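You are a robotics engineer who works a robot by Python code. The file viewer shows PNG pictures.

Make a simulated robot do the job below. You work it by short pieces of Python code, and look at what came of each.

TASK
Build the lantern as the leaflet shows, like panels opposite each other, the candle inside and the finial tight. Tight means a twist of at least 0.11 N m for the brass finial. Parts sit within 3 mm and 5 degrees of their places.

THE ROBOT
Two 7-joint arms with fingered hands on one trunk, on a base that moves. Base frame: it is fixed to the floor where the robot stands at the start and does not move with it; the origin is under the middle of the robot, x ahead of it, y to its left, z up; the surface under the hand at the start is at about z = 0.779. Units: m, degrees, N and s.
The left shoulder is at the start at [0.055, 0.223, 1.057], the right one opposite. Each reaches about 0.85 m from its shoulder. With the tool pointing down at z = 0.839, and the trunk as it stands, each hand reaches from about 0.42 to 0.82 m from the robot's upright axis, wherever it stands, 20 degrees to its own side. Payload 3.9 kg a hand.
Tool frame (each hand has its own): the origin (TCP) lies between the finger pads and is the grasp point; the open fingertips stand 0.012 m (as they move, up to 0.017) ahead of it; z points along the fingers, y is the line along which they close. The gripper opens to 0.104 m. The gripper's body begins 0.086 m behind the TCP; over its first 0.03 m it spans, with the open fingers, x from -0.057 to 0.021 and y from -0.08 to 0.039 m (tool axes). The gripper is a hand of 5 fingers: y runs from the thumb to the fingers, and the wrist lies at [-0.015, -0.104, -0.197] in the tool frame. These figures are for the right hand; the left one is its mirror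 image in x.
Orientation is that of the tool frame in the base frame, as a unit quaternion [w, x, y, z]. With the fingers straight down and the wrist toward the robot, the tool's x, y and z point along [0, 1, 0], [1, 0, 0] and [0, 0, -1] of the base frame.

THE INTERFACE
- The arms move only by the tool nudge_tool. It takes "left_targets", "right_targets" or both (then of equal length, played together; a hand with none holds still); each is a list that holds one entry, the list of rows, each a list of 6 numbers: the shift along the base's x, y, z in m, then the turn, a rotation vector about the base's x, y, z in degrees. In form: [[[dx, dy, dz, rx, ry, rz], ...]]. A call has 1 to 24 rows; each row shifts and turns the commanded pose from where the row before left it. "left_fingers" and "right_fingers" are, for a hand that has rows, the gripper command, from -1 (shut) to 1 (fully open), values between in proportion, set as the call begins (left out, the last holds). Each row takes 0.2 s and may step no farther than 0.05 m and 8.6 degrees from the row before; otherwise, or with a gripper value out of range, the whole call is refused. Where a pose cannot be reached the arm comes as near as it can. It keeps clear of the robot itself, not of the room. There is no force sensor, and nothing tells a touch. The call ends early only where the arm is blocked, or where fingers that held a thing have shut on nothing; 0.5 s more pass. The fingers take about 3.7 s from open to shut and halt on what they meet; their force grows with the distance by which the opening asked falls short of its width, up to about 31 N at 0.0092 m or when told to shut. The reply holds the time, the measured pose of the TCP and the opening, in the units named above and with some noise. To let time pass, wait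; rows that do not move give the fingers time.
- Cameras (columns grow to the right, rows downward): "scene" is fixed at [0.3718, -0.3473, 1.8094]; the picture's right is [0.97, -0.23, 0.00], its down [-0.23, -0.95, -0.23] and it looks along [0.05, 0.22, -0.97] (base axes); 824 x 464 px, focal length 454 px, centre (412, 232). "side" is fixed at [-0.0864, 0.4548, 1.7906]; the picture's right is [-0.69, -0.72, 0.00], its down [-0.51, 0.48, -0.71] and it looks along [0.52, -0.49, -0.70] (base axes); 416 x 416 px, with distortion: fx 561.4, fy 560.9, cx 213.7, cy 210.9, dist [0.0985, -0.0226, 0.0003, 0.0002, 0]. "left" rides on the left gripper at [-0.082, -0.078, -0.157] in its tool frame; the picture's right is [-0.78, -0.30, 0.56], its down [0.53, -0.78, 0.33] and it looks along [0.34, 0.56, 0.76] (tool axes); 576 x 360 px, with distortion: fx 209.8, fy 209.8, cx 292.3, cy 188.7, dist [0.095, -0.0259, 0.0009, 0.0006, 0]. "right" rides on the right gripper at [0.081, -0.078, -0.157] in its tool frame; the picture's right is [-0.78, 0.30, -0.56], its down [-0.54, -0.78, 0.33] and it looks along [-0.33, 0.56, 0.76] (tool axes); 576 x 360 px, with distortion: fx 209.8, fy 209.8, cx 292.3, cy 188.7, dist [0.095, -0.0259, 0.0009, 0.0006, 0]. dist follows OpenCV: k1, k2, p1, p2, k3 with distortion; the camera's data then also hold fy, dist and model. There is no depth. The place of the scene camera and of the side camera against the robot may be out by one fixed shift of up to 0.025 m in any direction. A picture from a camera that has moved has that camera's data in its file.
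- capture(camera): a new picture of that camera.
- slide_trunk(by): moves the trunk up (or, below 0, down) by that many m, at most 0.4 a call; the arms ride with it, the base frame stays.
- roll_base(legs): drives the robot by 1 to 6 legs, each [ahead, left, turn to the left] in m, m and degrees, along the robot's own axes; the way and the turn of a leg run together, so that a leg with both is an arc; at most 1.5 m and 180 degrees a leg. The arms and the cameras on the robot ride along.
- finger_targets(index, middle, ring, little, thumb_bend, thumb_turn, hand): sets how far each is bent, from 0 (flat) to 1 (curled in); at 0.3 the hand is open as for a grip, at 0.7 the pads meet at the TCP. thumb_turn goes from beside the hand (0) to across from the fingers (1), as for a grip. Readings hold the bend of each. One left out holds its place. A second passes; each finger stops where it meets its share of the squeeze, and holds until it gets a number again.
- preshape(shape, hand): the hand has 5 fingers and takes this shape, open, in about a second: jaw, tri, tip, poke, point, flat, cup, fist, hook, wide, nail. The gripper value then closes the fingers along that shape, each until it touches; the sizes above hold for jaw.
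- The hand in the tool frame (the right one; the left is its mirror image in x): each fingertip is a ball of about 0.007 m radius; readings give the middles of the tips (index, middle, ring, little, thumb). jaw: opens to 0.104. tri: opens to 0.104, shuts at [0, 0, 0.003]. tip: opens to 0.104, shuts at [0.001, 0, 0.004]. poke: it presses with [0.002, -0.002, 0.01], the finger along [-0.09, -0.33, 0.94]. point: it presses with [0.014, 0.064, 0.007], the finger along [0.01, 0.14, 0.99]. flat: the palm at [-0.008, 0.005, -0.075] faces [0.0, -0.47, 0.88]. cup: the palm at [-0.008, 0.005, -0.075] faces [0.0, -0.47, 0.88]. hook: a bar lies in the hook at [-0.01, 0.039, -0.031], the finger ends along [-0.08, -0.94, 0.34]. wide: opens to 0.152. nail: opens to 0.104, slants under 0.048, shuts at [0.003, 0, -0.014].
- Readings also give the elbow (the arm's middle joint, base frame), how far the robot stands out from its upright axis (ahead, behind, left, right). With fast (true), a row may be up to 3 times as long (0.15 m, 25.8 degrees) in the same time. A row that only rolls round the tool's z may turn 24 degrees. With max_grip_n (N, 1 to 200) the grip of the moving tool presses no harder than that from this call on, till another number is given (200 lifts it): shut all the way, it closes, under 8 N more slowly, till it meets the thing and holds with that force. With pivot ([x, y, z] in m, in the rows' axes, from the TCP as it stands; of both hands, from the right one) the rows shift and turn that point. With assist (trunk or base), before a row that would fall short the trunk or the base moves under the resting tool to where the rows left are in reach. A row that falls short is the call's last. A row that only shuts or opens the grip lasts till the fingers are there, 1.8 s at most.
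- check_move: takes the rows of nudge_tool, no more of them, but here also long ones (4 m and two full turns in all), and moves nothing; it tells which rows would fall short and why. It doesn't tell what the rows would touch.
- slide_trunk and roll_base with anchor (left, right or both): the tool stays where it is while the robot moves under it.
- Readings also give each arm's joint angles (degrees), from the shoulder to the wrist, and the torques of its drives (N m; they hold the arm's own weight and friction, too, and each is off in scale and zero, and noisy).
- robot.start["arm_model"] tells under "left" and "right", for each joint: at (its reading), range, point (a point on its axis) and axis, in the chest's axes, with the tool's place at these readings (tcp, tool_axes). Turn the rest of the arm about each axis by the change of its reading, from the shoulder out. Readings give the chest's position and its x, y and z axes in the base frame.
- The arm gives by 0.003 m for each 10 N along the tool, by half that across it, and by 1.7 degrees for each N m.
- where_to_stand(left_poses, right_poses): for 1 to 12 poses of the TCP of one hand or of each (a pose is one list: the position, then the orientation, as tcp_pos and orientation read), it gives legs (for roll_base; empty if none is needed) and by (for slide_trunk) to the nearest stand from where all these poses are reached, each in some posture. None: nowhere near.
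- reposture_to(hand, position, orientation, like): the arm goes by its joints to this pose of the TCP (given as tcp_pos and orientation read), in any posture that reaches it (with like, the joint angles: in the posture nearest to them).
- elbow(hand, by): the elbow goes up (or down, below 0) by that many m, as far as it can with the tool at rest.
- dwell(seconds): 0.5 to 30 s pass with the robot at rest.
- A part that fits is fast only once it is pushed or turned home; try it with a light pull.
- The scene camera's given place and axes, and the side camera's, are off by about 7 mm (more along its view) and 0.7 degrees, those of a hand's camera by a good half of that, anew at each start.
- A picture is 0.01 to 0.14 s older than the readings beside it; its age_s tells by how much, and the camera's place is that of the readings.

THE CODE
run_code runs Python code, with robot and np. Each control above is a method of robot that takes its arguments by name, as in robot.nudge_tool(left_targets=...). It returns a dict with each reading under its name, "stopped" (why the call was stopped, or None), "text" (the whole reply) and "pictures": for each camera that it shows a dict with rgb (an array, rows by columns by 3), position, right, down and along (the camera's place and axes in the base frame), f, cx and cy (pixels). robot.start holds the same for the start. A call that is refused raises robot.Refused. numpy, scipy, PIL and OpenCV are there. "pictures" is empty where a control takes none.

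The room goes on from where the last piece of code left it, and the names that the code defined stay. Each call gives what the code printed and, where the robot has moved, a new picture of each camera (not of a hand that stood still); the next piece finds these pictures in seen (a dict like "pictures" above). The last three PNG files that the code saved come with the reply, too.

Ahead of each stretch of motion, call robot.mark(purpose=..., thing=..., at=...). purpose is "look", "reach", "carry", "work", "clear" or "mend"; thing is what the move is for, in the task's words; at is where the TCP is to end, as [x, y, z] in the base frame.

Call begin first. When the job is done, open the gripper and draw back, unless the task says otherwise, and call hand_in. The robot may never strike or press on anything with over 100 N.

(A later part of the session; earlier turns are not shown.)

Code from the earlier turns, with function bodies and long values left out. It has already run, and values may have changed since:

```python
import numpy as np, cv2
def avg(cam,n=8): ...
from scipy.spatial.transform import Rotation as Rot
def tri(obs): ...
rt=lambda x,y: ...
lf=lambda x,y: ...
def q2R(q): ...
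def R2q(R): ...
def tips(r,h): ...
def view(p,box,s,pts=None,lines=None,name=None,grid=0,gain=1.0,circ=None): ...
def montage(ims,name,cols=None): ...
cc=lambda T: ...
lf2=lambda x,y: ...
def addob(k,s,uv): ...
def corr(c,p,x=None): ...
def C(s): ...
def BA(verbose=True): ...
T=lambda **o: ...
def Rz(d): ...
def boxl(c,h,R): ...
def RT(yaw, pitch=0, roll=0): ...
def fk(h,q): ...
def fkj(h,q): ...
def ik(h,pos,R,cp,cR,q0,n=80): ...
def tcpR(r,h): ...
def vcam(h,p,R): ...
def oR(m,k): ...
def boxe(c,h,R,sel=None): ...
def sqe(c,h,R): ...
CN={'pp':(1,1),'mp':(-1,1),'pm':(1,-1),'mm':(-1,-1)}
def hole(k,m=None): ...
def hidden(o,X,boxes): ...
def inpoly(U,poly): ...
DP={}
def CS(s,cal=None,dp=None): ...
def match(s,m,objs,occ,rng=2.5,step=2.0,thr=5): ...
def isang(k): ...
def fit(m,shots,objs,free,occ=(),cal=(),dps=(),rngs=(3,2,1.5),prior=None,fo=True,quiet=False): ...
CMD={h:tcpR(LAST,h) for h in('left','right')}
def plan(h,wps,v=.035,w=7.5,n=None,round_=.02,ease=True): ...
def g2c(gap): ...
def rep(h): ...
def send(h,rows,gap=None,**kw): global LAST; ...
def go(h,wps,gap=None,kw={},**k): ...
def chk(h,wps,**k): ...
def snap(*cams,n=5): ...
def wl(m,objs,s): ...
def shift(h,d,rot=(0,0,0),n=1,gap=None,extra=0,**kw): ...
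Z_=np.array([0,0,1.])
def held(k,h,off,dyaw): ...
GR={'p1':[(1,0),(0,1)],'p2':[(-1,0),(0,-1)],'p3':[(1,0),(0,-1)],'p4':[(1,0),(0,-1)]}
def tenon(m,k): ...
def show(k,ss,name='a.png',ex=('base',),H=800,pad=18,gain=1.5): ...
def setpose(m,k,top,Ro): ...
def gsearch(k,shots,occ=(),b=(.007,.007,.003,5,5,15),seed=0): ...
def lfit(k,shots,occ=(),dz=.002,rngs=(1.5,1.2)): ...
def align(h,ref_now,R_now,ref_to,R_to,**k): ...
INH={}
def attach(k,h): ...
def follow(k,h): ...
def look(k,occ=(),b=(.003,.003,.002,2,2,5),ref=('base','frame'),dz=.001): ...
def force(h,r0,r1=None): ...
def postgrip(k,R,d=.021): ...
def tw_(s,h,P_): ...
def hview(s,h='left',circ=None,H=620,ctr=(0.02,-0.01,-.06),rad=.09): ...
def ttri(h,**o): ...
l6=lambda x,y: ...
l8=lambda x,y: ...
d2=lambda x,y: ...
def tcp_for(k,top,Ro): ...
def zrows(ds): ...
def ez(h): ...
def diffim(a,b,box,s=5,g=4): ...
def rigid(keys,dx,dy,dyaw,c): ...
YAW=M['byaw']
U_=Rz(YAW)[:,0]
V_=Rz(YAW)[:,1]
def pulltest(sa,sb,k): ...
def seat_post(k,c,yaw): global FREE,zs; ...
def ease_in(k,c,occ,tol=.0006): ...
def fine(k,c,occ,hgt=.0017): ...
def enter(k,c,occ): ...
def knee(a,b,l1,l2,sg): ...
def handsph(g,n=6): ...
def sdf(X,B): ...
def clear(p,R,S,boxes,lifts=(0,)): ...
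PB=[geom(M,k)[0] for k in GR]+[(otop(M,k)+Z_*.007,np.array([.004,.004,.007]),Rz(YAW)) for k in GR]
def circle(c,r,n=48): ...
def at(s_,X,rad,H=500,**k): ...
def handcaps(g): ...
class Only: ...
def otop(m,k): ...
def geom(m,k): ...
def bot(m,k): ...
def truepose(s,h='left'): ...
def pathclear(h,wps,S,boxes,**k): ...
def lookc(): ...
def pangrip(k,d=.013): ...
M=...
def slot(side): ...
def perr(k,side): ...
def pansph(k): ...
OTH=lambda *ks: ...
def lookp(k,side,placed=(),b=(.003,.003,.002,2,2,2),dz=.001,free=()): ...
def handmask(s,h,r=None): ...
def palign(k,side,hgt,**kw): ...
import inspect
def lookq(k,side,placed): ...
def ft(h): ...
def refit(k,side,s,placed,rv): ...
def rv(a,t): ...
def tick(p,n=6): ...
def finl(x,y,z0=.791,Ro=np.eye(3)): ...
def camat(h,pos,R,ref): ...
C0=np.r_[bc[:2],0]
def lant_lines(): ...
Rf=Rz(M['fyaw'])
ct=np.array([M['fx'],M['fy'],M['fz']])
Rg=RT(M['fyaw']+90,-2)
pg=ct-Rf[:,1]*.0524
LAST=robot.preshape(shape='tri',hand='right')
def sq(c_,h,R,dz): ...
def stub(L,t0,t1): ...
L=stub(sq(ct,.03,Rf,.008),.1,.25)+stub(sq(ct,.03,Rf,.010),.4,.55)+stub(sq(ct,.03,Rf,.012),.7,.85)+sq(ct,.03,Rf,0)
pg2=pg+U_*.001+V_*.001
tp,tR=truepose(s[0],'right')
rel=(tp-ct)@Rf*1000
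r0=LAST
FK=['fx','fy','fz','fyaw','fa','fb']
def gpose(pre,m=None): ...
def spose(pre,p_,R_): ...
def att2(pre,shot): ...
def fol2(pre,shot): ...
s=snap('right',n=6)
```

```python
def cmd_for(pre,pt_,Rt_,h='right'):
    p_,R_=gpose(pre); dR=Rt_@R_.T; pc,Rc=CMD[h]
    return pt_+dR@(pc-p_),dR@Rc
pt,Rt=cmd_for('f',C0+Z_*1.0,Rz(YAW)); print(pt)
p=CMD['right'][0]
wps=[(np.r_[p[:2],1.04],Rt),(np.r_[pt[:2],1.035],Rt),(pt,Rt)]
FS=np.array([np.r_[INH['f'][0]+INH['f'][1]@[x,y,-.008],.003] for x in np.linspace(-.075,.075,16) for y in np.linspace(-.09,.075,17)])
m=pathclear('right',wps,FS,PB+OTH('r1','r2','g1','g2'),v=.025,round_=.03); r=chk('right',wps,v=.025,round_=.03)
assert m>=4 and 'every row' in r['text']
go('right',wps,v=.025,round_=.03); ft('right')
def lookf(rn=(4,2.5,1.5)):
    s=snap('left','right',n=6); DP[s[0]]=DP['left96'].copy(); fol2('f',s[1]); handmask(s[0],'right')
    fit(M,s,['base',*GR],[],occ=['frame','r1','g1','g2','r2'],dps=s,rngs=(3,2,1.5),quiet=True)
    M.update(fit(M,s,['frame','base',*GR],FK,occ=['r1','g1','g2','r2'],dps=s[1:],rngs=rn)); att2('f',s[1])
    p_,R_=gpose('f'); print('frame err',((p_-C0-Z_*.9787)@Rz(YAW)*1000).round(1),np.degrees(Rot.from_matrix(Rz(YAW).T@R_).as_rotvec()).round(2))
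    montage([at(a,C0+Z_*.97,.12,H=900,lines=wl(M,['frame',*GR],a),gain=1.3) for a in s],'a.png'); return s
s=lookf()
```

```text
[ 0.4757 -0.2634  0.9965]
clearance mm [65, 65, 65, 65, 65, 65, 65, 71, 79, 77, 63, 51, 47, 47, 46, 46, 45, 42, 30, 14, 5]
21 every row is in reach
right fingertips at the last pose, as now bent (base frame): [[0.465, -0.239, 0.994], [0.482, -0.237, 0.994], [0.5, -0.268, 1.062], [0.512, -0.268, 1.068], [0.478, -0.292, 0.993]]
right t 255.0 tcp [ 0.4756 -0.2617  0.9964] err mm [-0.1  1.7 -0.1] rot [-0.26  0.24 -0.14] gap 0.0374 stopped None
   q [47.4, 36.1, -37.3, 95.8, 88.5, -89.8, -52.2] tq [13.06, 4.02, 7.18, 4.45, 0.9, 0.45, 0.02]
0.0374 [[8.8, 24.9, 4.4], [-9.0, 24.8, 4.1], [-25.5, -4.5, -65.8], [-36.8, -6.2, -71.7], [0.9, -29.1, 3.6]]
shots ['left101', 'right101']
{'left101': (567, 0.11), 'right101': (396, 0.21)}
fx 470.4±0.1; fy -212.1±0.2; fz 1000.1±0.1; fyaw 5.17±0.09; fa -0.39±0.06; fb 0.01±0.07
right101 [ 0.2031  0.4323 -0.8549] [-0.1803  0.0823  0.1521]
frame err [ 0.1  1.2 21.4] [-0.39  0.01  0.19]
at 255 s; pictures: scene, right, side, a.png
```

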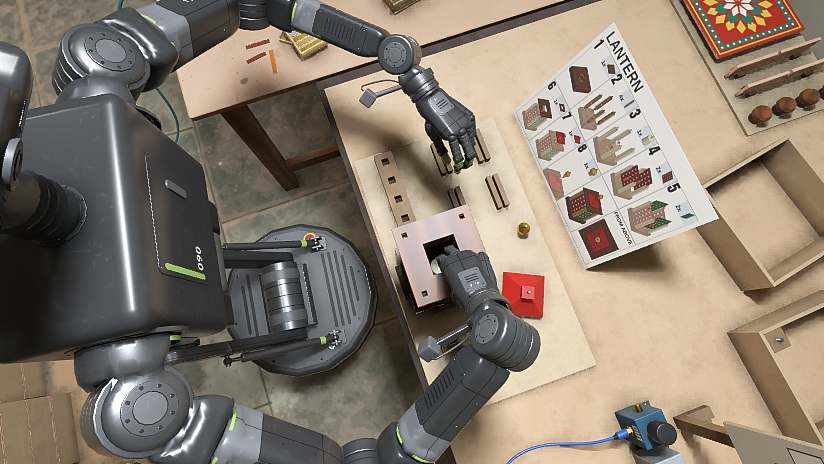

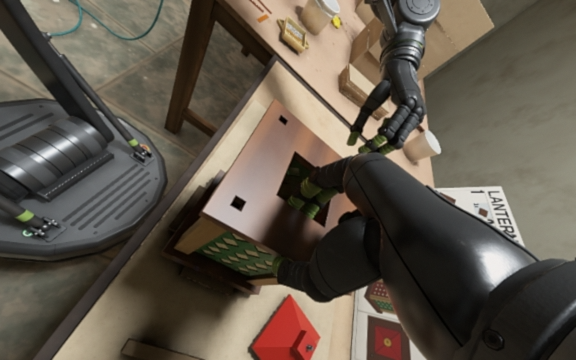

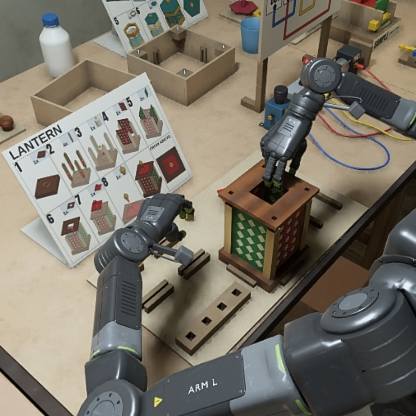

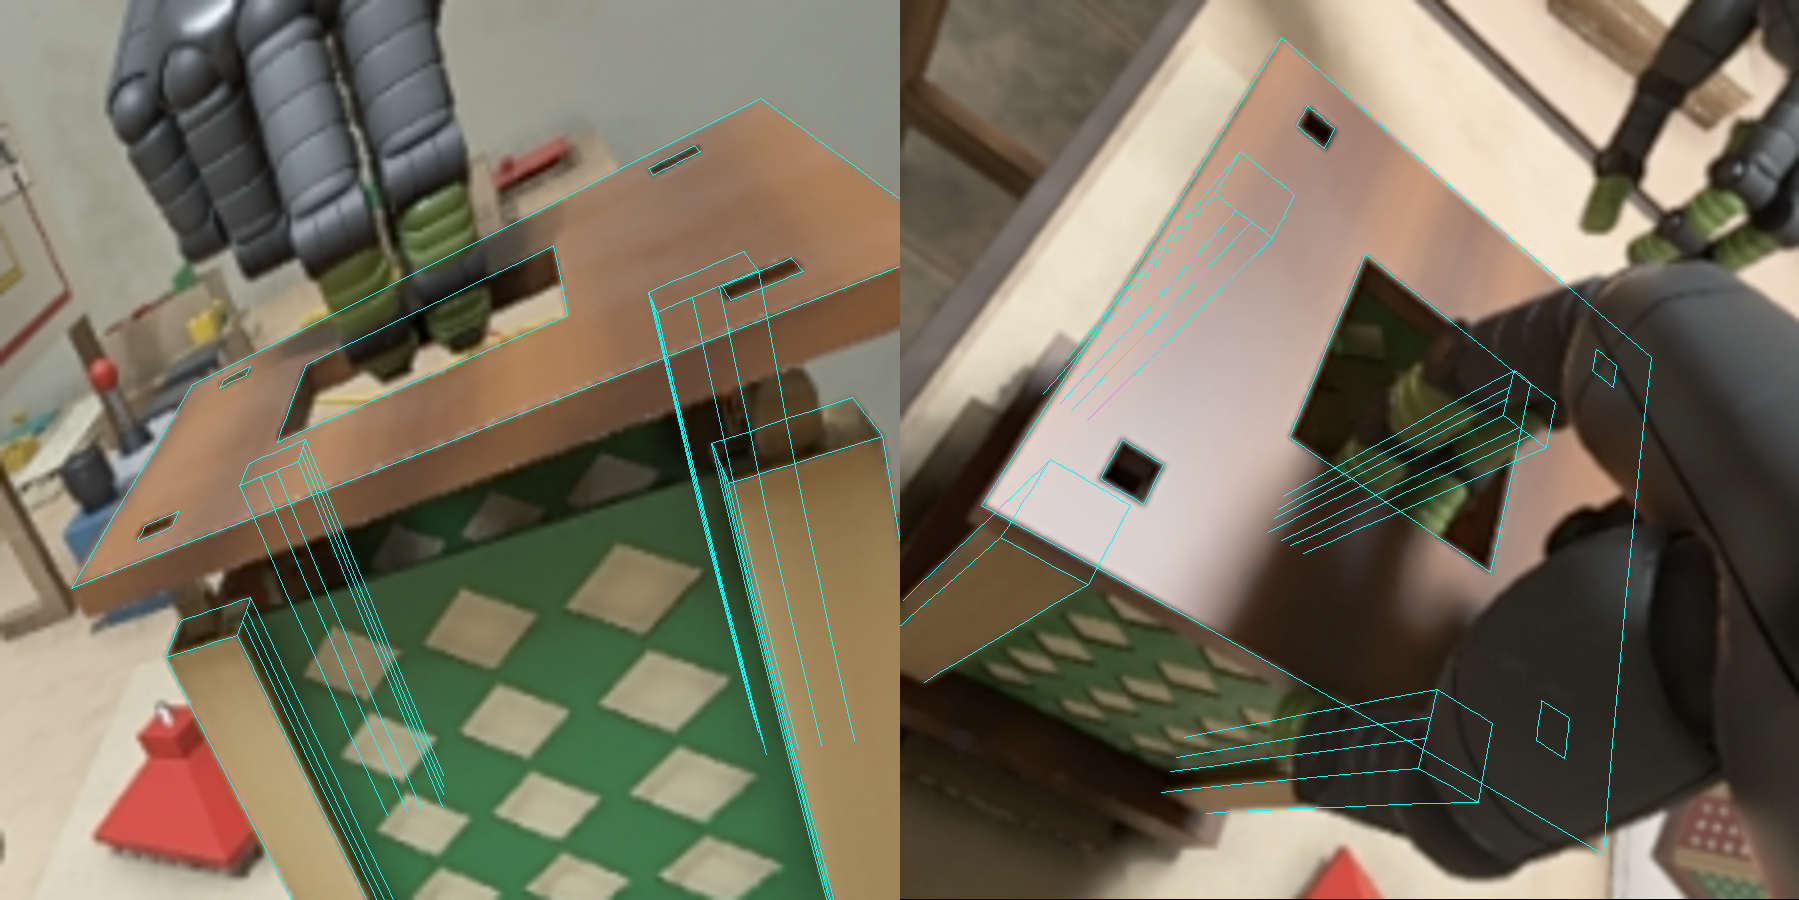

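```python
r0=LAST
pt,Rt=cmd_for('f',C0+Z_*(.9787+.008),Rz(YAW))
go('right',[(pt+Z_*.009,Rt),(pt,Rt)],v=.004,round_=.002)
print(ez('right')); F=force('right',r0); ft('right')
s=lookf((3,2,1.5))
```

```text
right t 256.3 tcp [ 0.4751 -0.2639  0.9844] err mm [-0.5  0.7  1.7] rot [-0.07  0.13  0.17] gap 0.0374 stopped None
   q [45.8, 36.4, -37.3, 95.4, 88.1, -88.7, -53.9] tq [13.25, 3.77, 7.31, 3.77, 0.79, 0.61, 0.06]
0.0016789730085653432
   ext F [-2.  -0.   0.5] T [-0.07 -0.28 -0.07]
0.0374 [[8.8, 24.9, 4.4], [-9.0, 24.8, 4.1], [-25.5, -4.5, -65.8], [-36.8, -6.2, -71.7], [0.9, -29.1, 3.6]]
shots ['left102', 'right102']
{'left102': (555, 0.11), 'right102': (399, 0.25)}
fx 469.9±0.1; fy -214.4±0.2; fz 988.8±0.1; fyaw 5.11±0.09; fa -0.02±0.06; fb 0.06±0.07
right102 [ 0.3239  0.6364 -1.1358] [-0.1883  0.0849  0.1569]
frame err [-0.6 -1.  10.1] [-0.02  0.06  0.13]
at 256 s; pictures: scene, right, side, a.png
```

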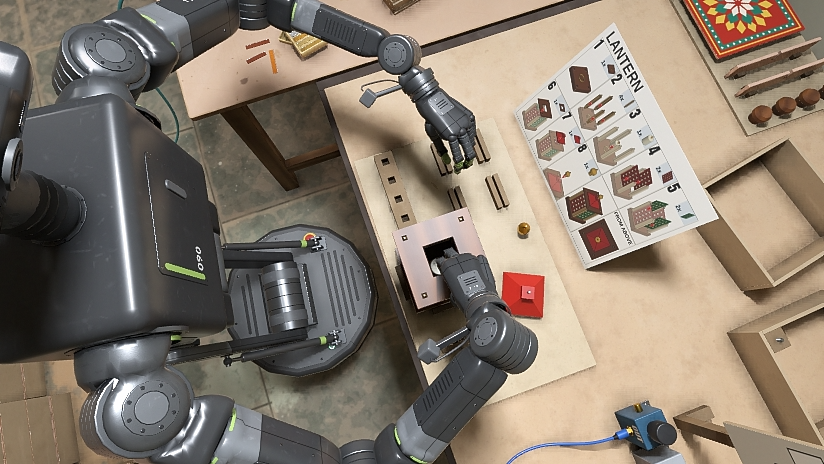

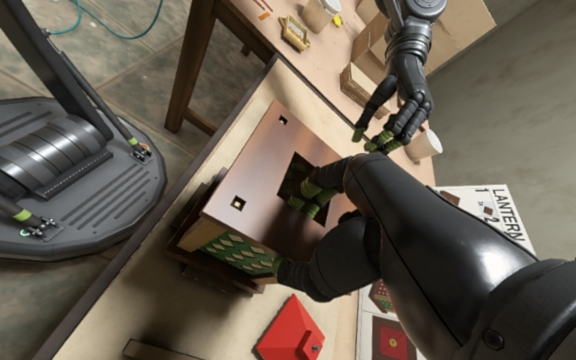

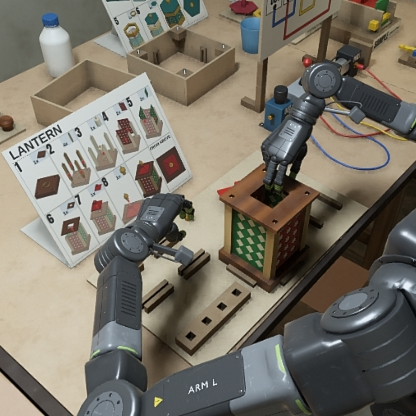

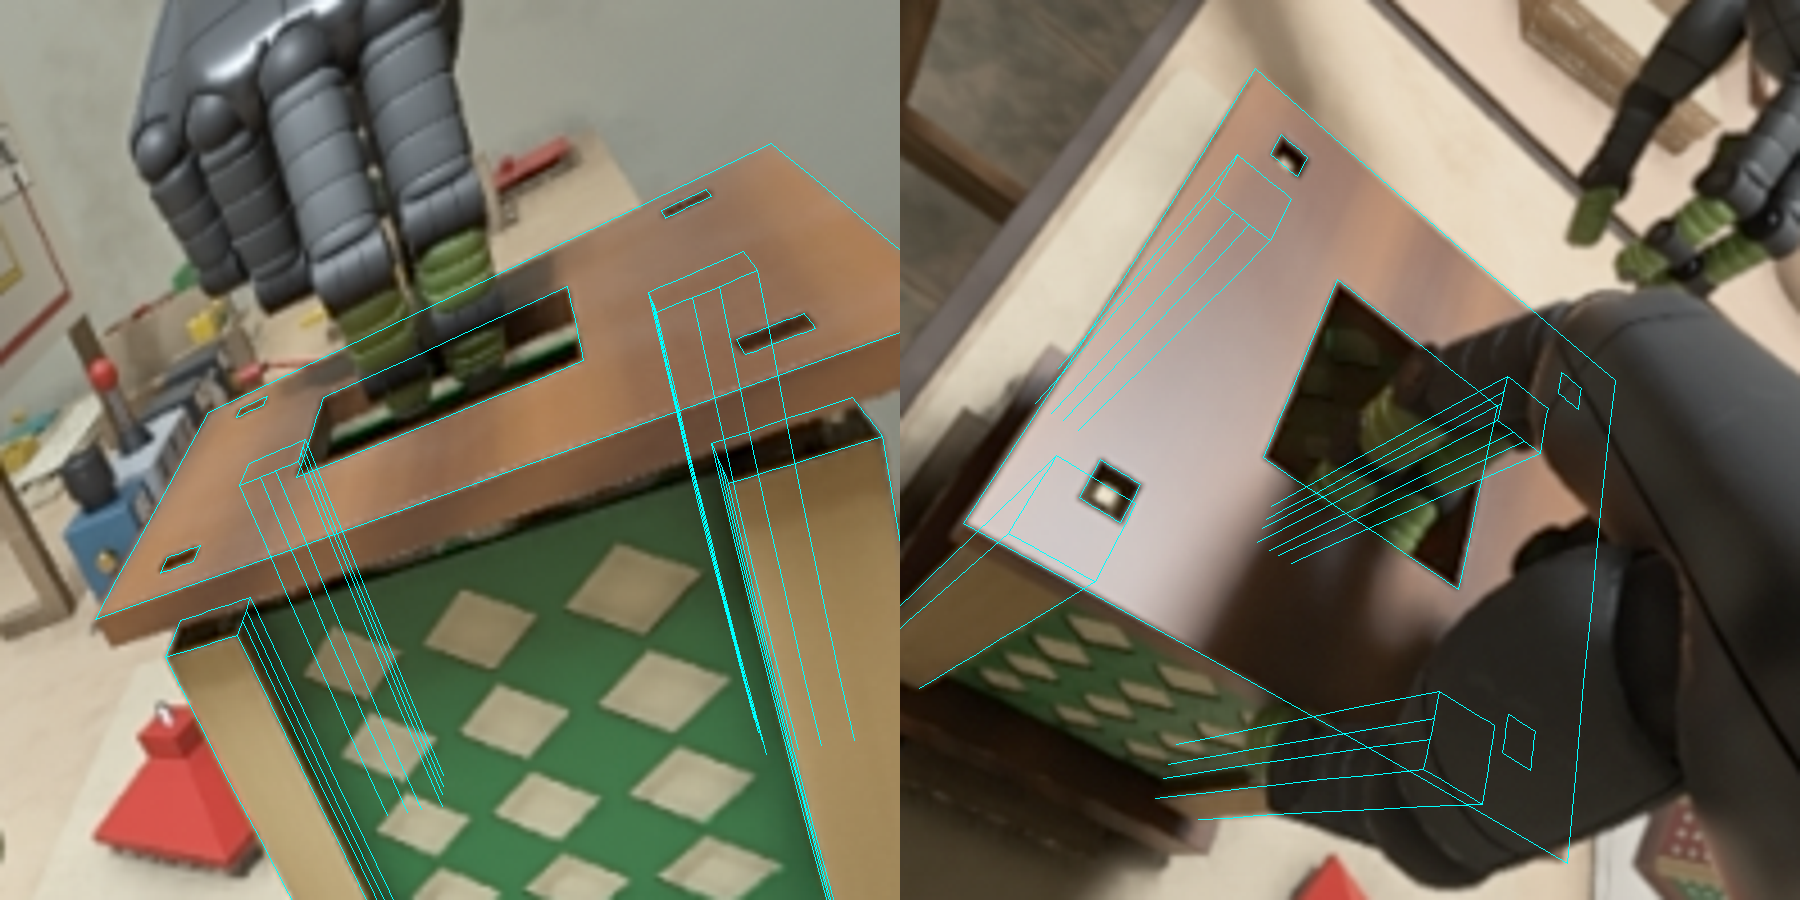

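```python
r0=LAST; rF=LAST
d=U_*.0005+V_*.0007
send('right',[[float(d[0]),float(d[1]),-.001,0,0,0]]+zrows([-.002,-.0025,-.0025,-.002,-.001]))
print(ez('right')); F=force('right',r0); ft('right')
s=lookf((3,2,1.5))
```

```text
right t 257.6 tcp [ 0.4767 -0.2627  0.9761] err mm [0.7 1.1 4.4] rot [-0.07  0.02  0.17] gap 0.0363 stopped None
   q [44.9, 36.2, -37.6, 94.8, 87.6, -87.8, -54.9] tq [11.05, 4.47, 5.85, 3.21, 0.31, 0.25, -0.03]
0.004378973008565157
   ext F [0.9 0.5 4.8] T [-0.03  0.17  0.04]
0.0363 [[8.8, 24.9, 4.4], [-9.0, 24.8, 4.1], [-25.5, -4.5, -65.8], [-36.8, -6.2, -71.7], [0.9, -29.1, 3.6]]
shots ['left103', 'right103']
{'left103': (521, 0.12), 'right103': (395, 0.26)}
fx 470.2±0.1; fy -213.3±0.2; fz 978.9±0.1; fyaw 5.18±0.08; fa -0.36±0.07; fb -0.03±0.08
right103 [ 0.5454 -0.0316  0.5933] [-0.0436  0.0024  0.1511]
frame err [-0.2  0.1  0.2] [-0.36 -0.03  0.2 ]
at 258 s; pictures: scene, right, side, a.png
```

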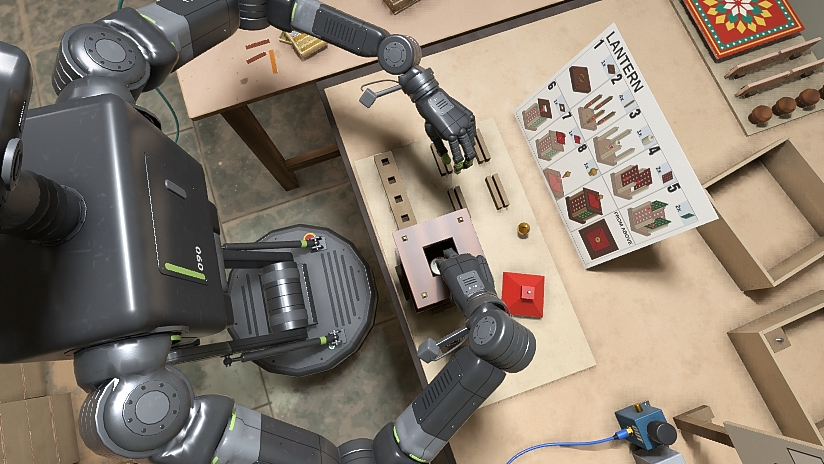

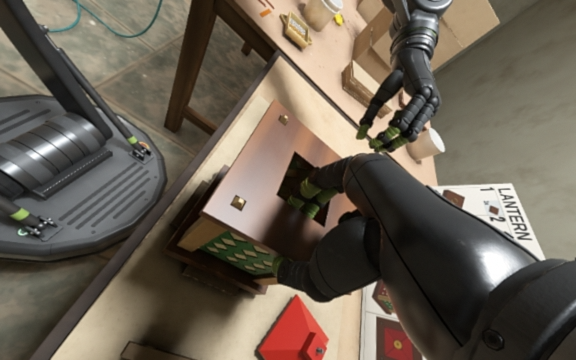

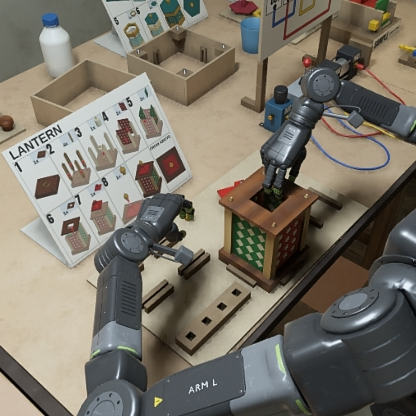

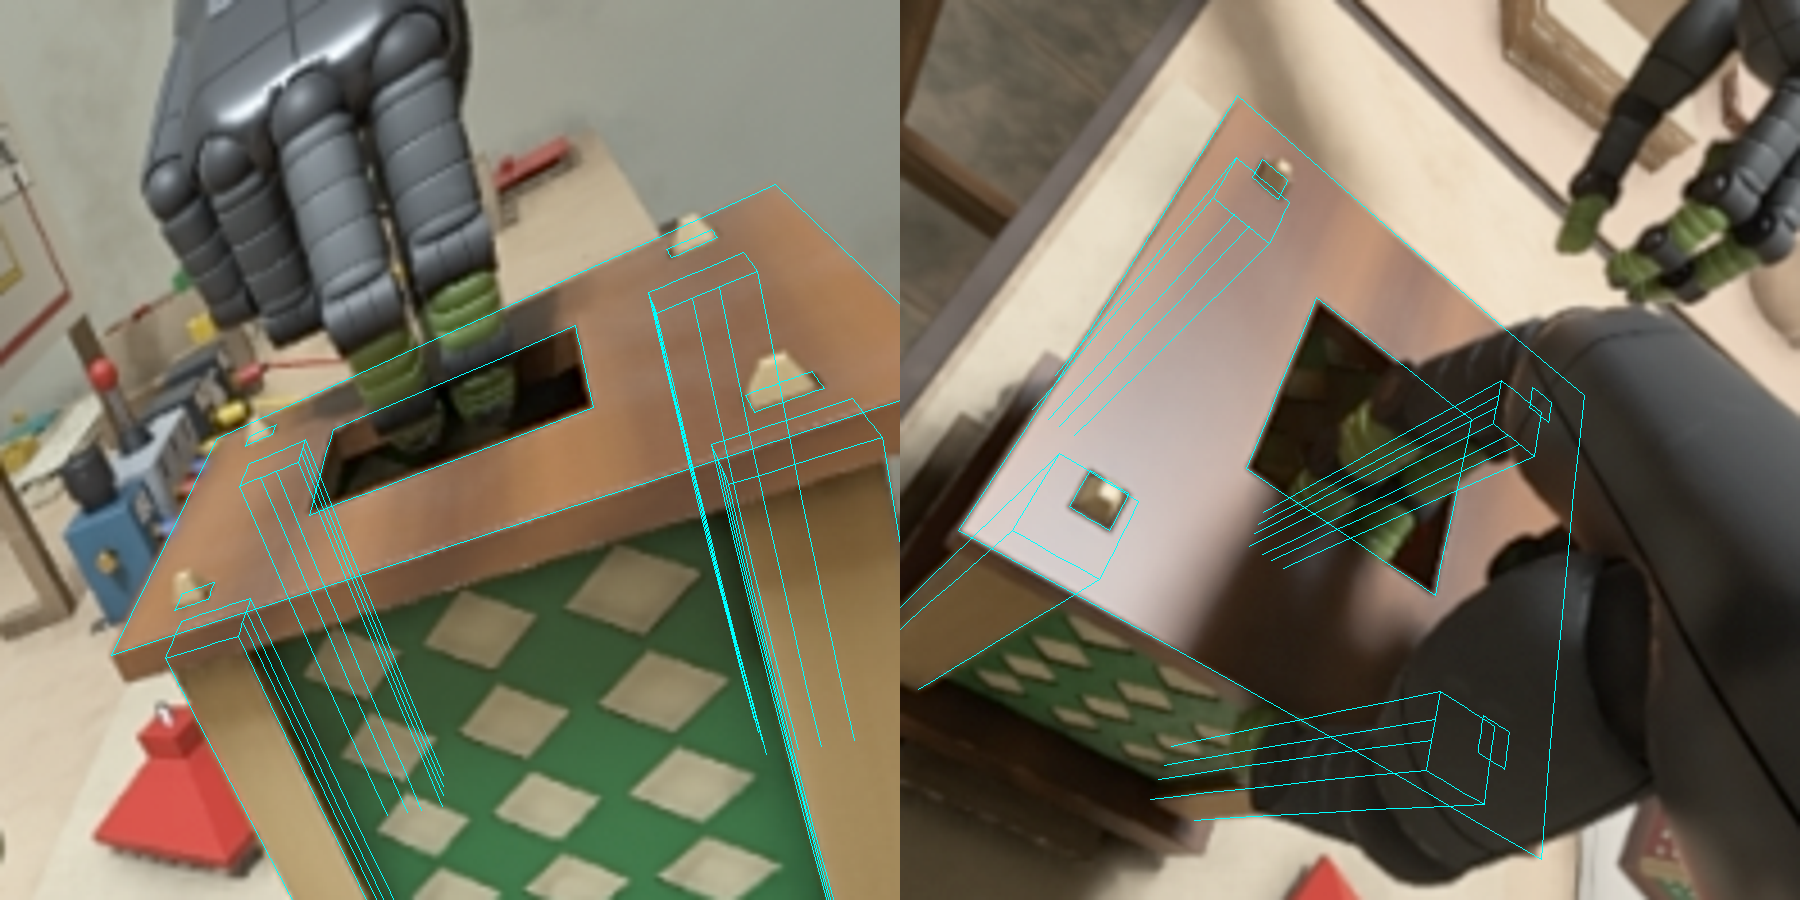

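```python
_geom9=geom
def geom(m,k):
    if k!='roof2': return _geom9(m,k)
    c_,R=gpose('r',m); E=sqe(c_,m['rh'],R); h1,h2,w=m['rz1'],m['rz2'],m['rw']
    B=(c_+R[:,2]*(h1+h2)/2,np.array([w,w,(h2-h1)/2]),R)
    for a,b_,ns in boxe(*B): E.append((a,b_,[n for n in ns if n@R[:,2]>-.5]))
    sl=np.arctan2(h1,m['rh']-w)
    for sx,sy in CN.values():
        E.append((c_+R@[sx*m['rh'],sy*m['rh'],0],c_+R@[sx*w,sy*w,h1],[R@[sx*np.sin(sl),0,np.cos(sl)],R@[0,sy*np.sin(sl),np.cos(sl)]]))
    for i in range(4):
        a,b_,_=E[i]; o=(a+b_)/2-c_; o/=np.linalg.norm(o); E[i]=(a,b_,[o*np.sin(sl)+R[:,2]*np.cos(sl),o])
    return B,E
M.update(rz1=.029,rz2=.044,rw=.0125); M.setdefault('ra',0); M.setdefault('rb',0)
sh=['left66','left76','right96','left96','right103','left74']
M.update(fit(M,sh,['roof2'],['rx','ry','rz','ryaw','rh','rz1','rz2','rw'],occ=['base',*GR,'r1','g1'],rngs=(3,2,1.5)))
rc=gpose('r')[0]+Z_*.02
montage([at(a,rc,.075,H=600,lines=wl(M,['roof2'],a),gain=1.3) for a in sh[:3]],'a.png')
montage([at(a,rc,.075,H=600,lines=wl(M,['roof2'],a),gain=1.3) for a in sh[3:]],'b.png')
montage([at(a,rc+Z_*.025,.025,H=600,gain=1.3) for a in ('left66','left76','left96')],'c.png')
```

```text
{'left66': (164, 0.22), 'left76': (269, 0.18), 'right96': (112, 0.16), 'left96': (51, 0.42), 'right103': (100, 0.21), 'left74': (105, 0.17)}
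rx 641.3±0.1; ry -310.4±0.1; rz 802.9±0.2; ryaw -19.72±0.10; rh 46.1±0.1; rz1 30.8±0.3; rz2 44.4±0.2; rw 13.0±0.1
at 258 s; pictures: a.png, b.png, c.png
```

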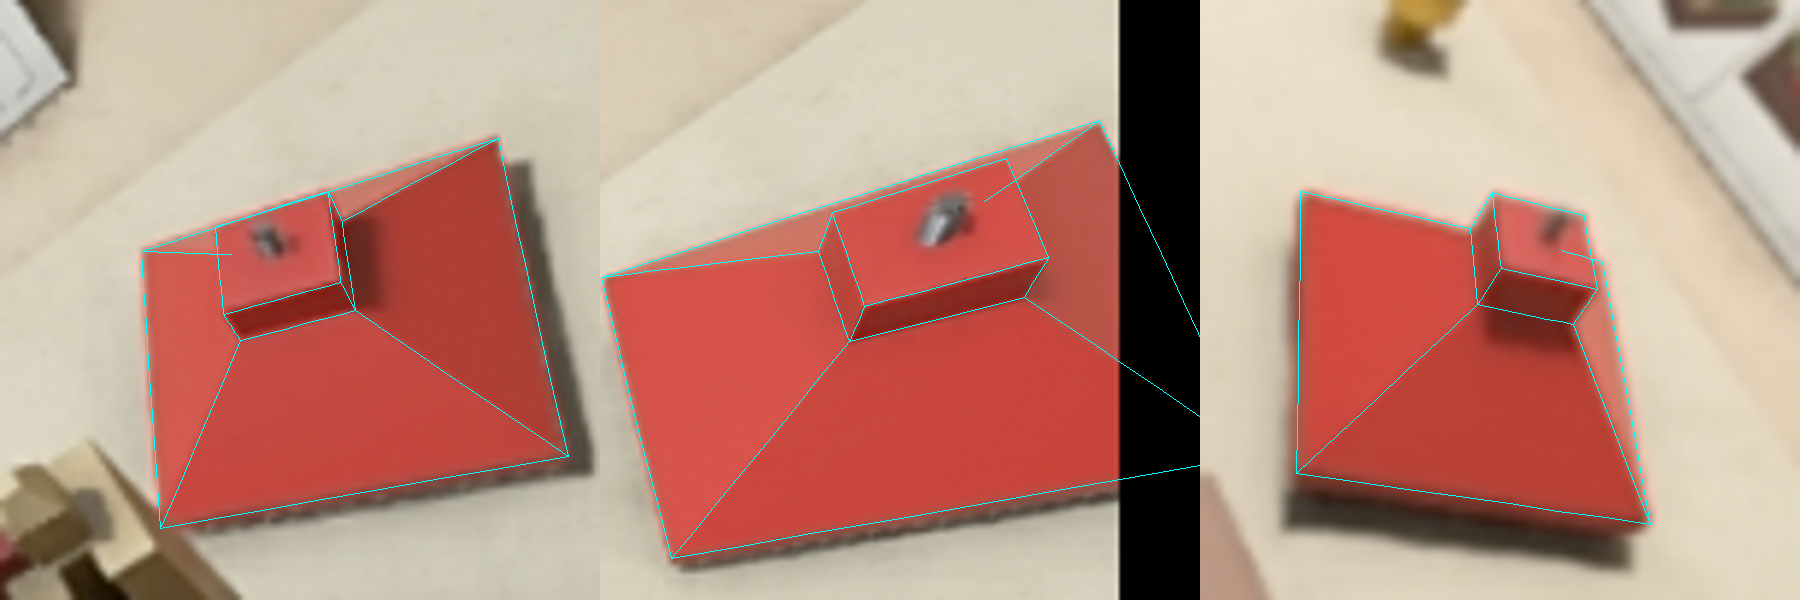

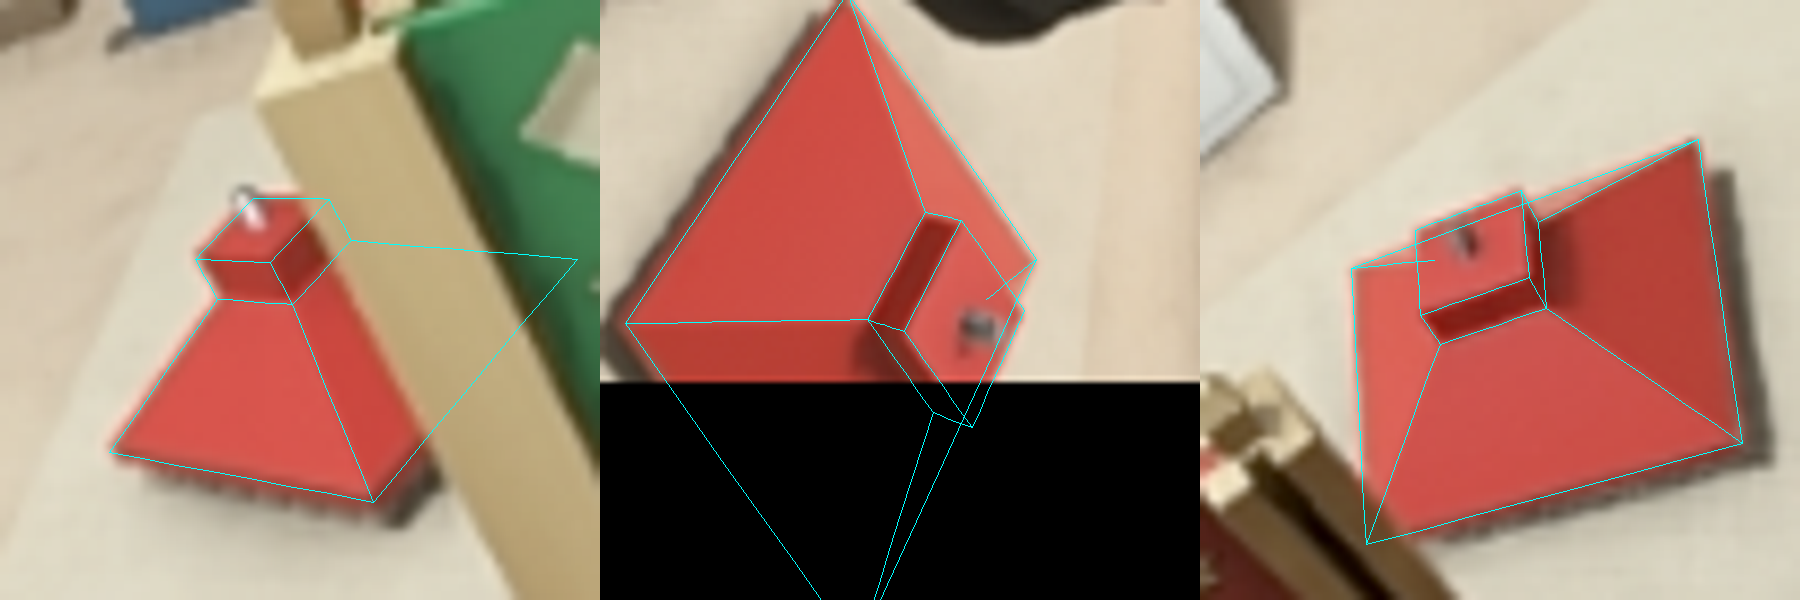

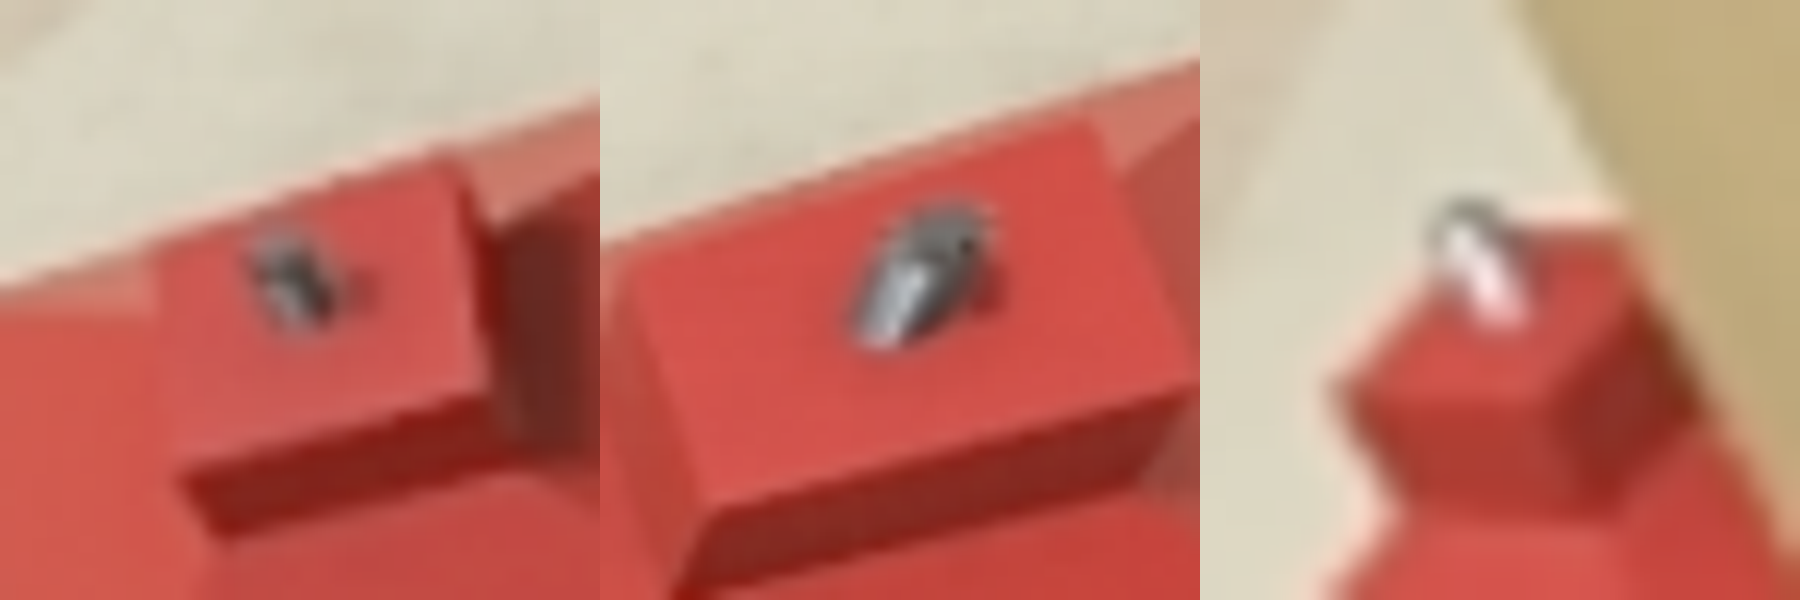

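```python
FB=[(C0+Z_*.975,np.array([.075,.075,.008]),Rz(YAW)),(C0+Z_*.9,np.array([.066,.066,.08]),Rz(YAW)),geom(M,'base')[0]]
Rg=RT(M['ryaw']+90,-1); pg=np.array([M['rx'],M['ry'],.8425])+Rg[:,1]*.001
p=CMD['right'][0]
wps=[(p+Z_*.06,None),(np.r_[pg[:2],1.02],Rg),(pg+Z_*.035,Rg)]
SR=handsph(.06)*[-1,1,1,1]
pathclear('right',wps+[(pg,Rg)],SR,FB,v=.03,round_=.03); r=chk('right',wps+[(pg,Rg)],v=.03,round_=.03)
assert 'every row' in r['text']
robot.mark(purpose='work',thing='top frame',at=[float(a) for a in p])
send('right',zrows([-.001,-.001])); force('right',rF)
robot.mark(purpose='clear',thing='top frame',at=[float(a) for a in p+Z_*.06])
send('right',zrows([.002,.002]))
send('right',[[0.]*6],gap=.058); ft('right')
s=lookf((3,2,1.5))
```

```text
clearance mm [-11, 10, 32, 36, 34, 32, 44, 67, 85, 86, 83, 77, 72, 71, 62, 59]
16 every row is in reach
right fingertips at the last pose, as now bent (base frame): [[0.641, -0.282, 0.839], [0.658, -0.288, 0.839], [0.663, -0.322, 0.909], [0.673, -0.328, 0.914], [0.631, -0.336, 0.84]]
right t 258.2 tcp [ 0.4769 -0.2627  0.9757] err mm [0.9 1.1 6. ] rot [-0.06 -0.1   0.05] gap 0.0363 stopped None
   q [44.9, 36.2, -37.5, 94.7, 87.6, -87.7, -55.0] tq [9.16, 3.66, 4.4, 2.33, -0.17, 0.22, -0.11]
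   ext F [-0.4 -1.1  9.9] T [ 0.08  0.09 -0.03]
right t 258.8 tcp [ 0.4769 -0.2629  0.9762] err mm [0.9 0.9 2.5] rot [-0.07  0.02  0.17] gap 0.0363 stopped None
   q [45.0, 36.2, -37.6, 94.7, 87.6, -87.9, -54.9] tq [12.67, 4.27, 6.11, 3.9, 0.53, 0.24, 0.01]
right t 260.4 tcp [ 0.4745 -0.2635  0.9759] err mm [-1.5  0.3  2.2] rot [-0.07  0.02  0.17] gap 0.0591 stopped None
   q [44.8, 36.3, -37.5, 94.8, 87.6, -87.8, -54.9] tq [13.0, 3.43, 6.58, 3.95, 0.63, 0.37, -0.01]
0.0591 [[10.1, 37.6, 4.6], [-8.1, 35.6, 4.1], [-25.2, -6.0, -57.3], [-37.5, -7.1, -64.0], [0.1, -38.6, 2.3]]
shots ['left104', 'right104']
{'left104': (518, 0.12), 'right104': (384, 0.24)}
fx 470.3±0.1; fy -213.6±0.2; fz 978.9±0.1; fyaw 5.11±0.08; fa -0.40±0.07; fb -0.00±0.08
right104 [ 0.379   0.4288 -1.2644] [-0.1193  0.1107  0.1715]
frame err [-0.2 -0.3  0.2] [-0.4  -0.    0.14]
at 260 s; pictures: scene, right, side, a.png
```

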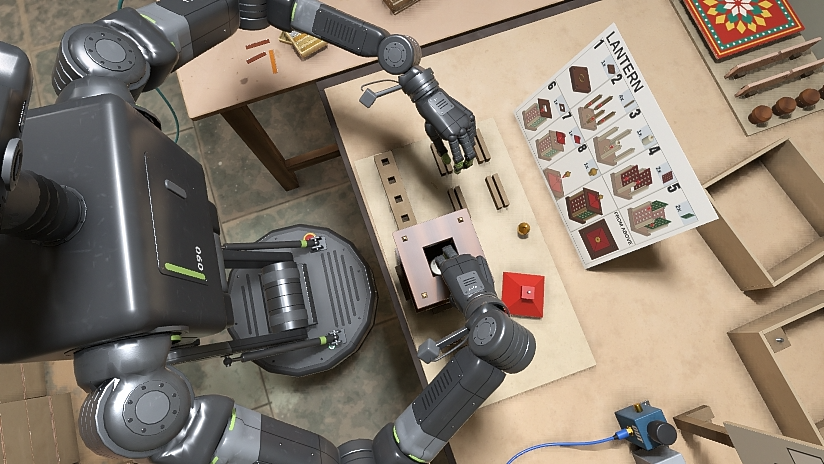

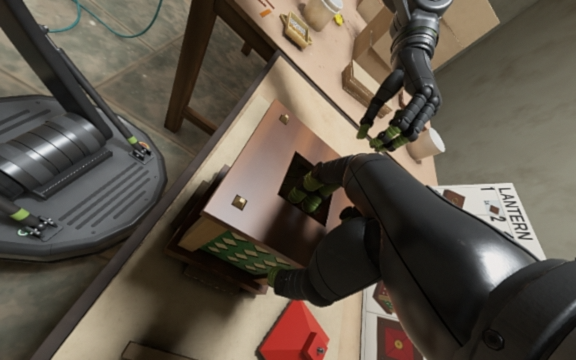

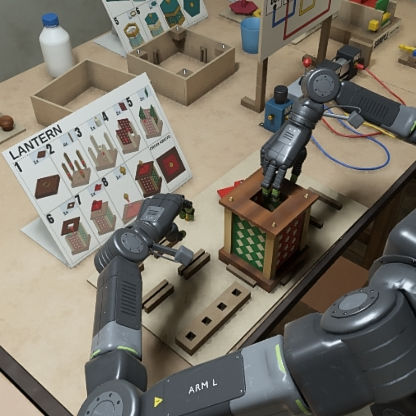

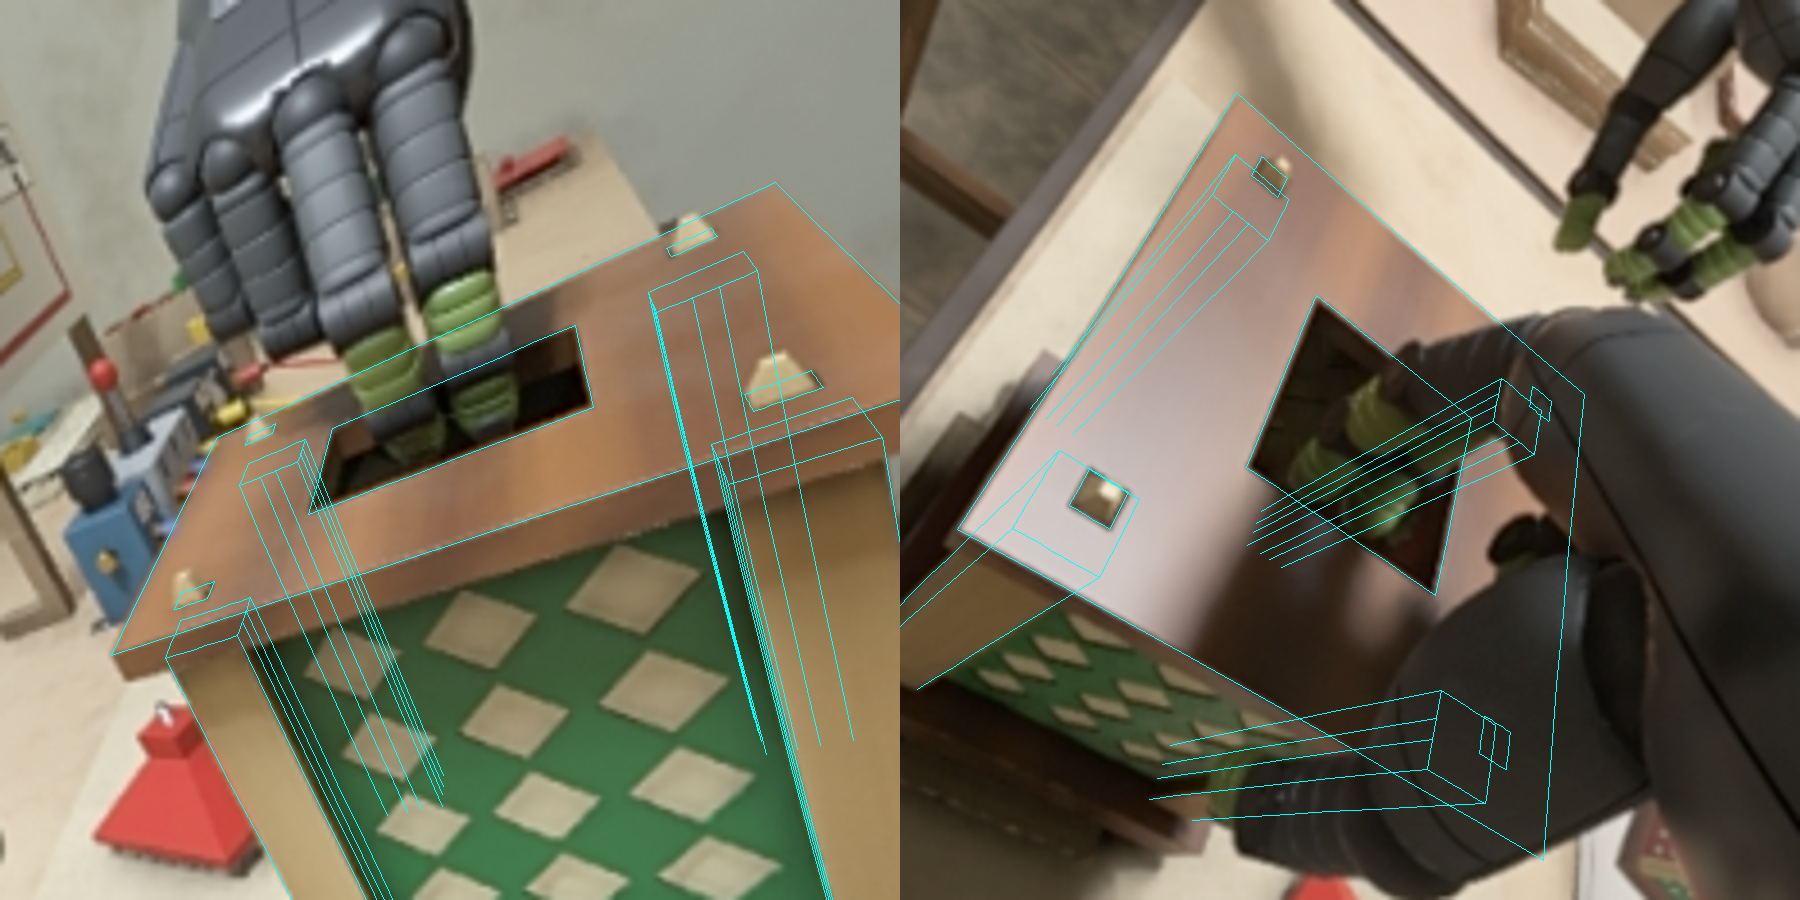

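```python
robot.mark(purpose='reach',thing='roof',at=[float(a) for a in pg])
p=CMD['right'][0]
wps=[(p+Z_*.07,None),(np.r_[pg[:2],1.02],Rg),(pg+Z_*.035,Rg)]
go('right',wps,v=.03,round_=.025); ft('right')
s=snap('left','right',n=6); DP[s[0]]=DP['left104'].copy(); handmask(s[0],'right')
spose('f',C0+Z_*.9787,Rz(YAW))
fit(M,s,['base','frame','roof2',*GR],[],occ=['r1','g1','g2','r2'],dps=s,rngs=(3,2,1.5))
tp,tR=truepose(s[1],'right'); rc,Rr=gpose('r'); print('true tcp rel (tool axes)',((tp-rc)@RT(M['ryaw']+90)*1000).round(1),np.degrees(Rot.from_matrix(Rg.T@tR).as_rotvec()),tp-CMD['right'][0])
montage([at(s[0],C0+Z_*.95,.13,H=900,lines=wl(M,['frame'],s[0]),gain=1.3),at(s[1],rc+Z_*.02,.1,H=900,lines=wl(M,['roof2'],s[1]),gain=1.3)],'a.png')
```

```text
right t 263.9 tcp [ 0.6403 -0.3101  0.877 ] err mm [-1.3 -0.7 -0.5] rot [-0.06  0.06  0.38] gap 0.058 stopped None
   q [56.6, 20.9, -40.1, 43.3, 78.2, -71.9, -68.0] tq [16.1, 2.44, 5.0, 5.21, 0.56, 0.31, 0.12]
0.058 [[9.0, 36.0, 3.8], [-8.1, 35.6, 4.1], [-25.6, -7.1, -54.9], [-36.0, -7.9, -61.5], [0.2, -36.6, 3.2]]
shots ['left105', 'right105']
{'left105': (569, 0.13), 'right105': (522, 0.13)}

left105 [ 0.2966 -1.7684  0.2709] [ 0.0634  0.0199 -0.0948]
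right105 [ 0.0375  0.2768 -0.1605] [-0.0544 -0.1113 -0.0766]
true tcp rel (tool axes) [  1.1  -0.6 -74. ] [ 0.2048  0.0746 -0.4467] [-0.0015 -0.0012 -0.0007]
at 264 s; pictures: scene, right, side, a.png
```

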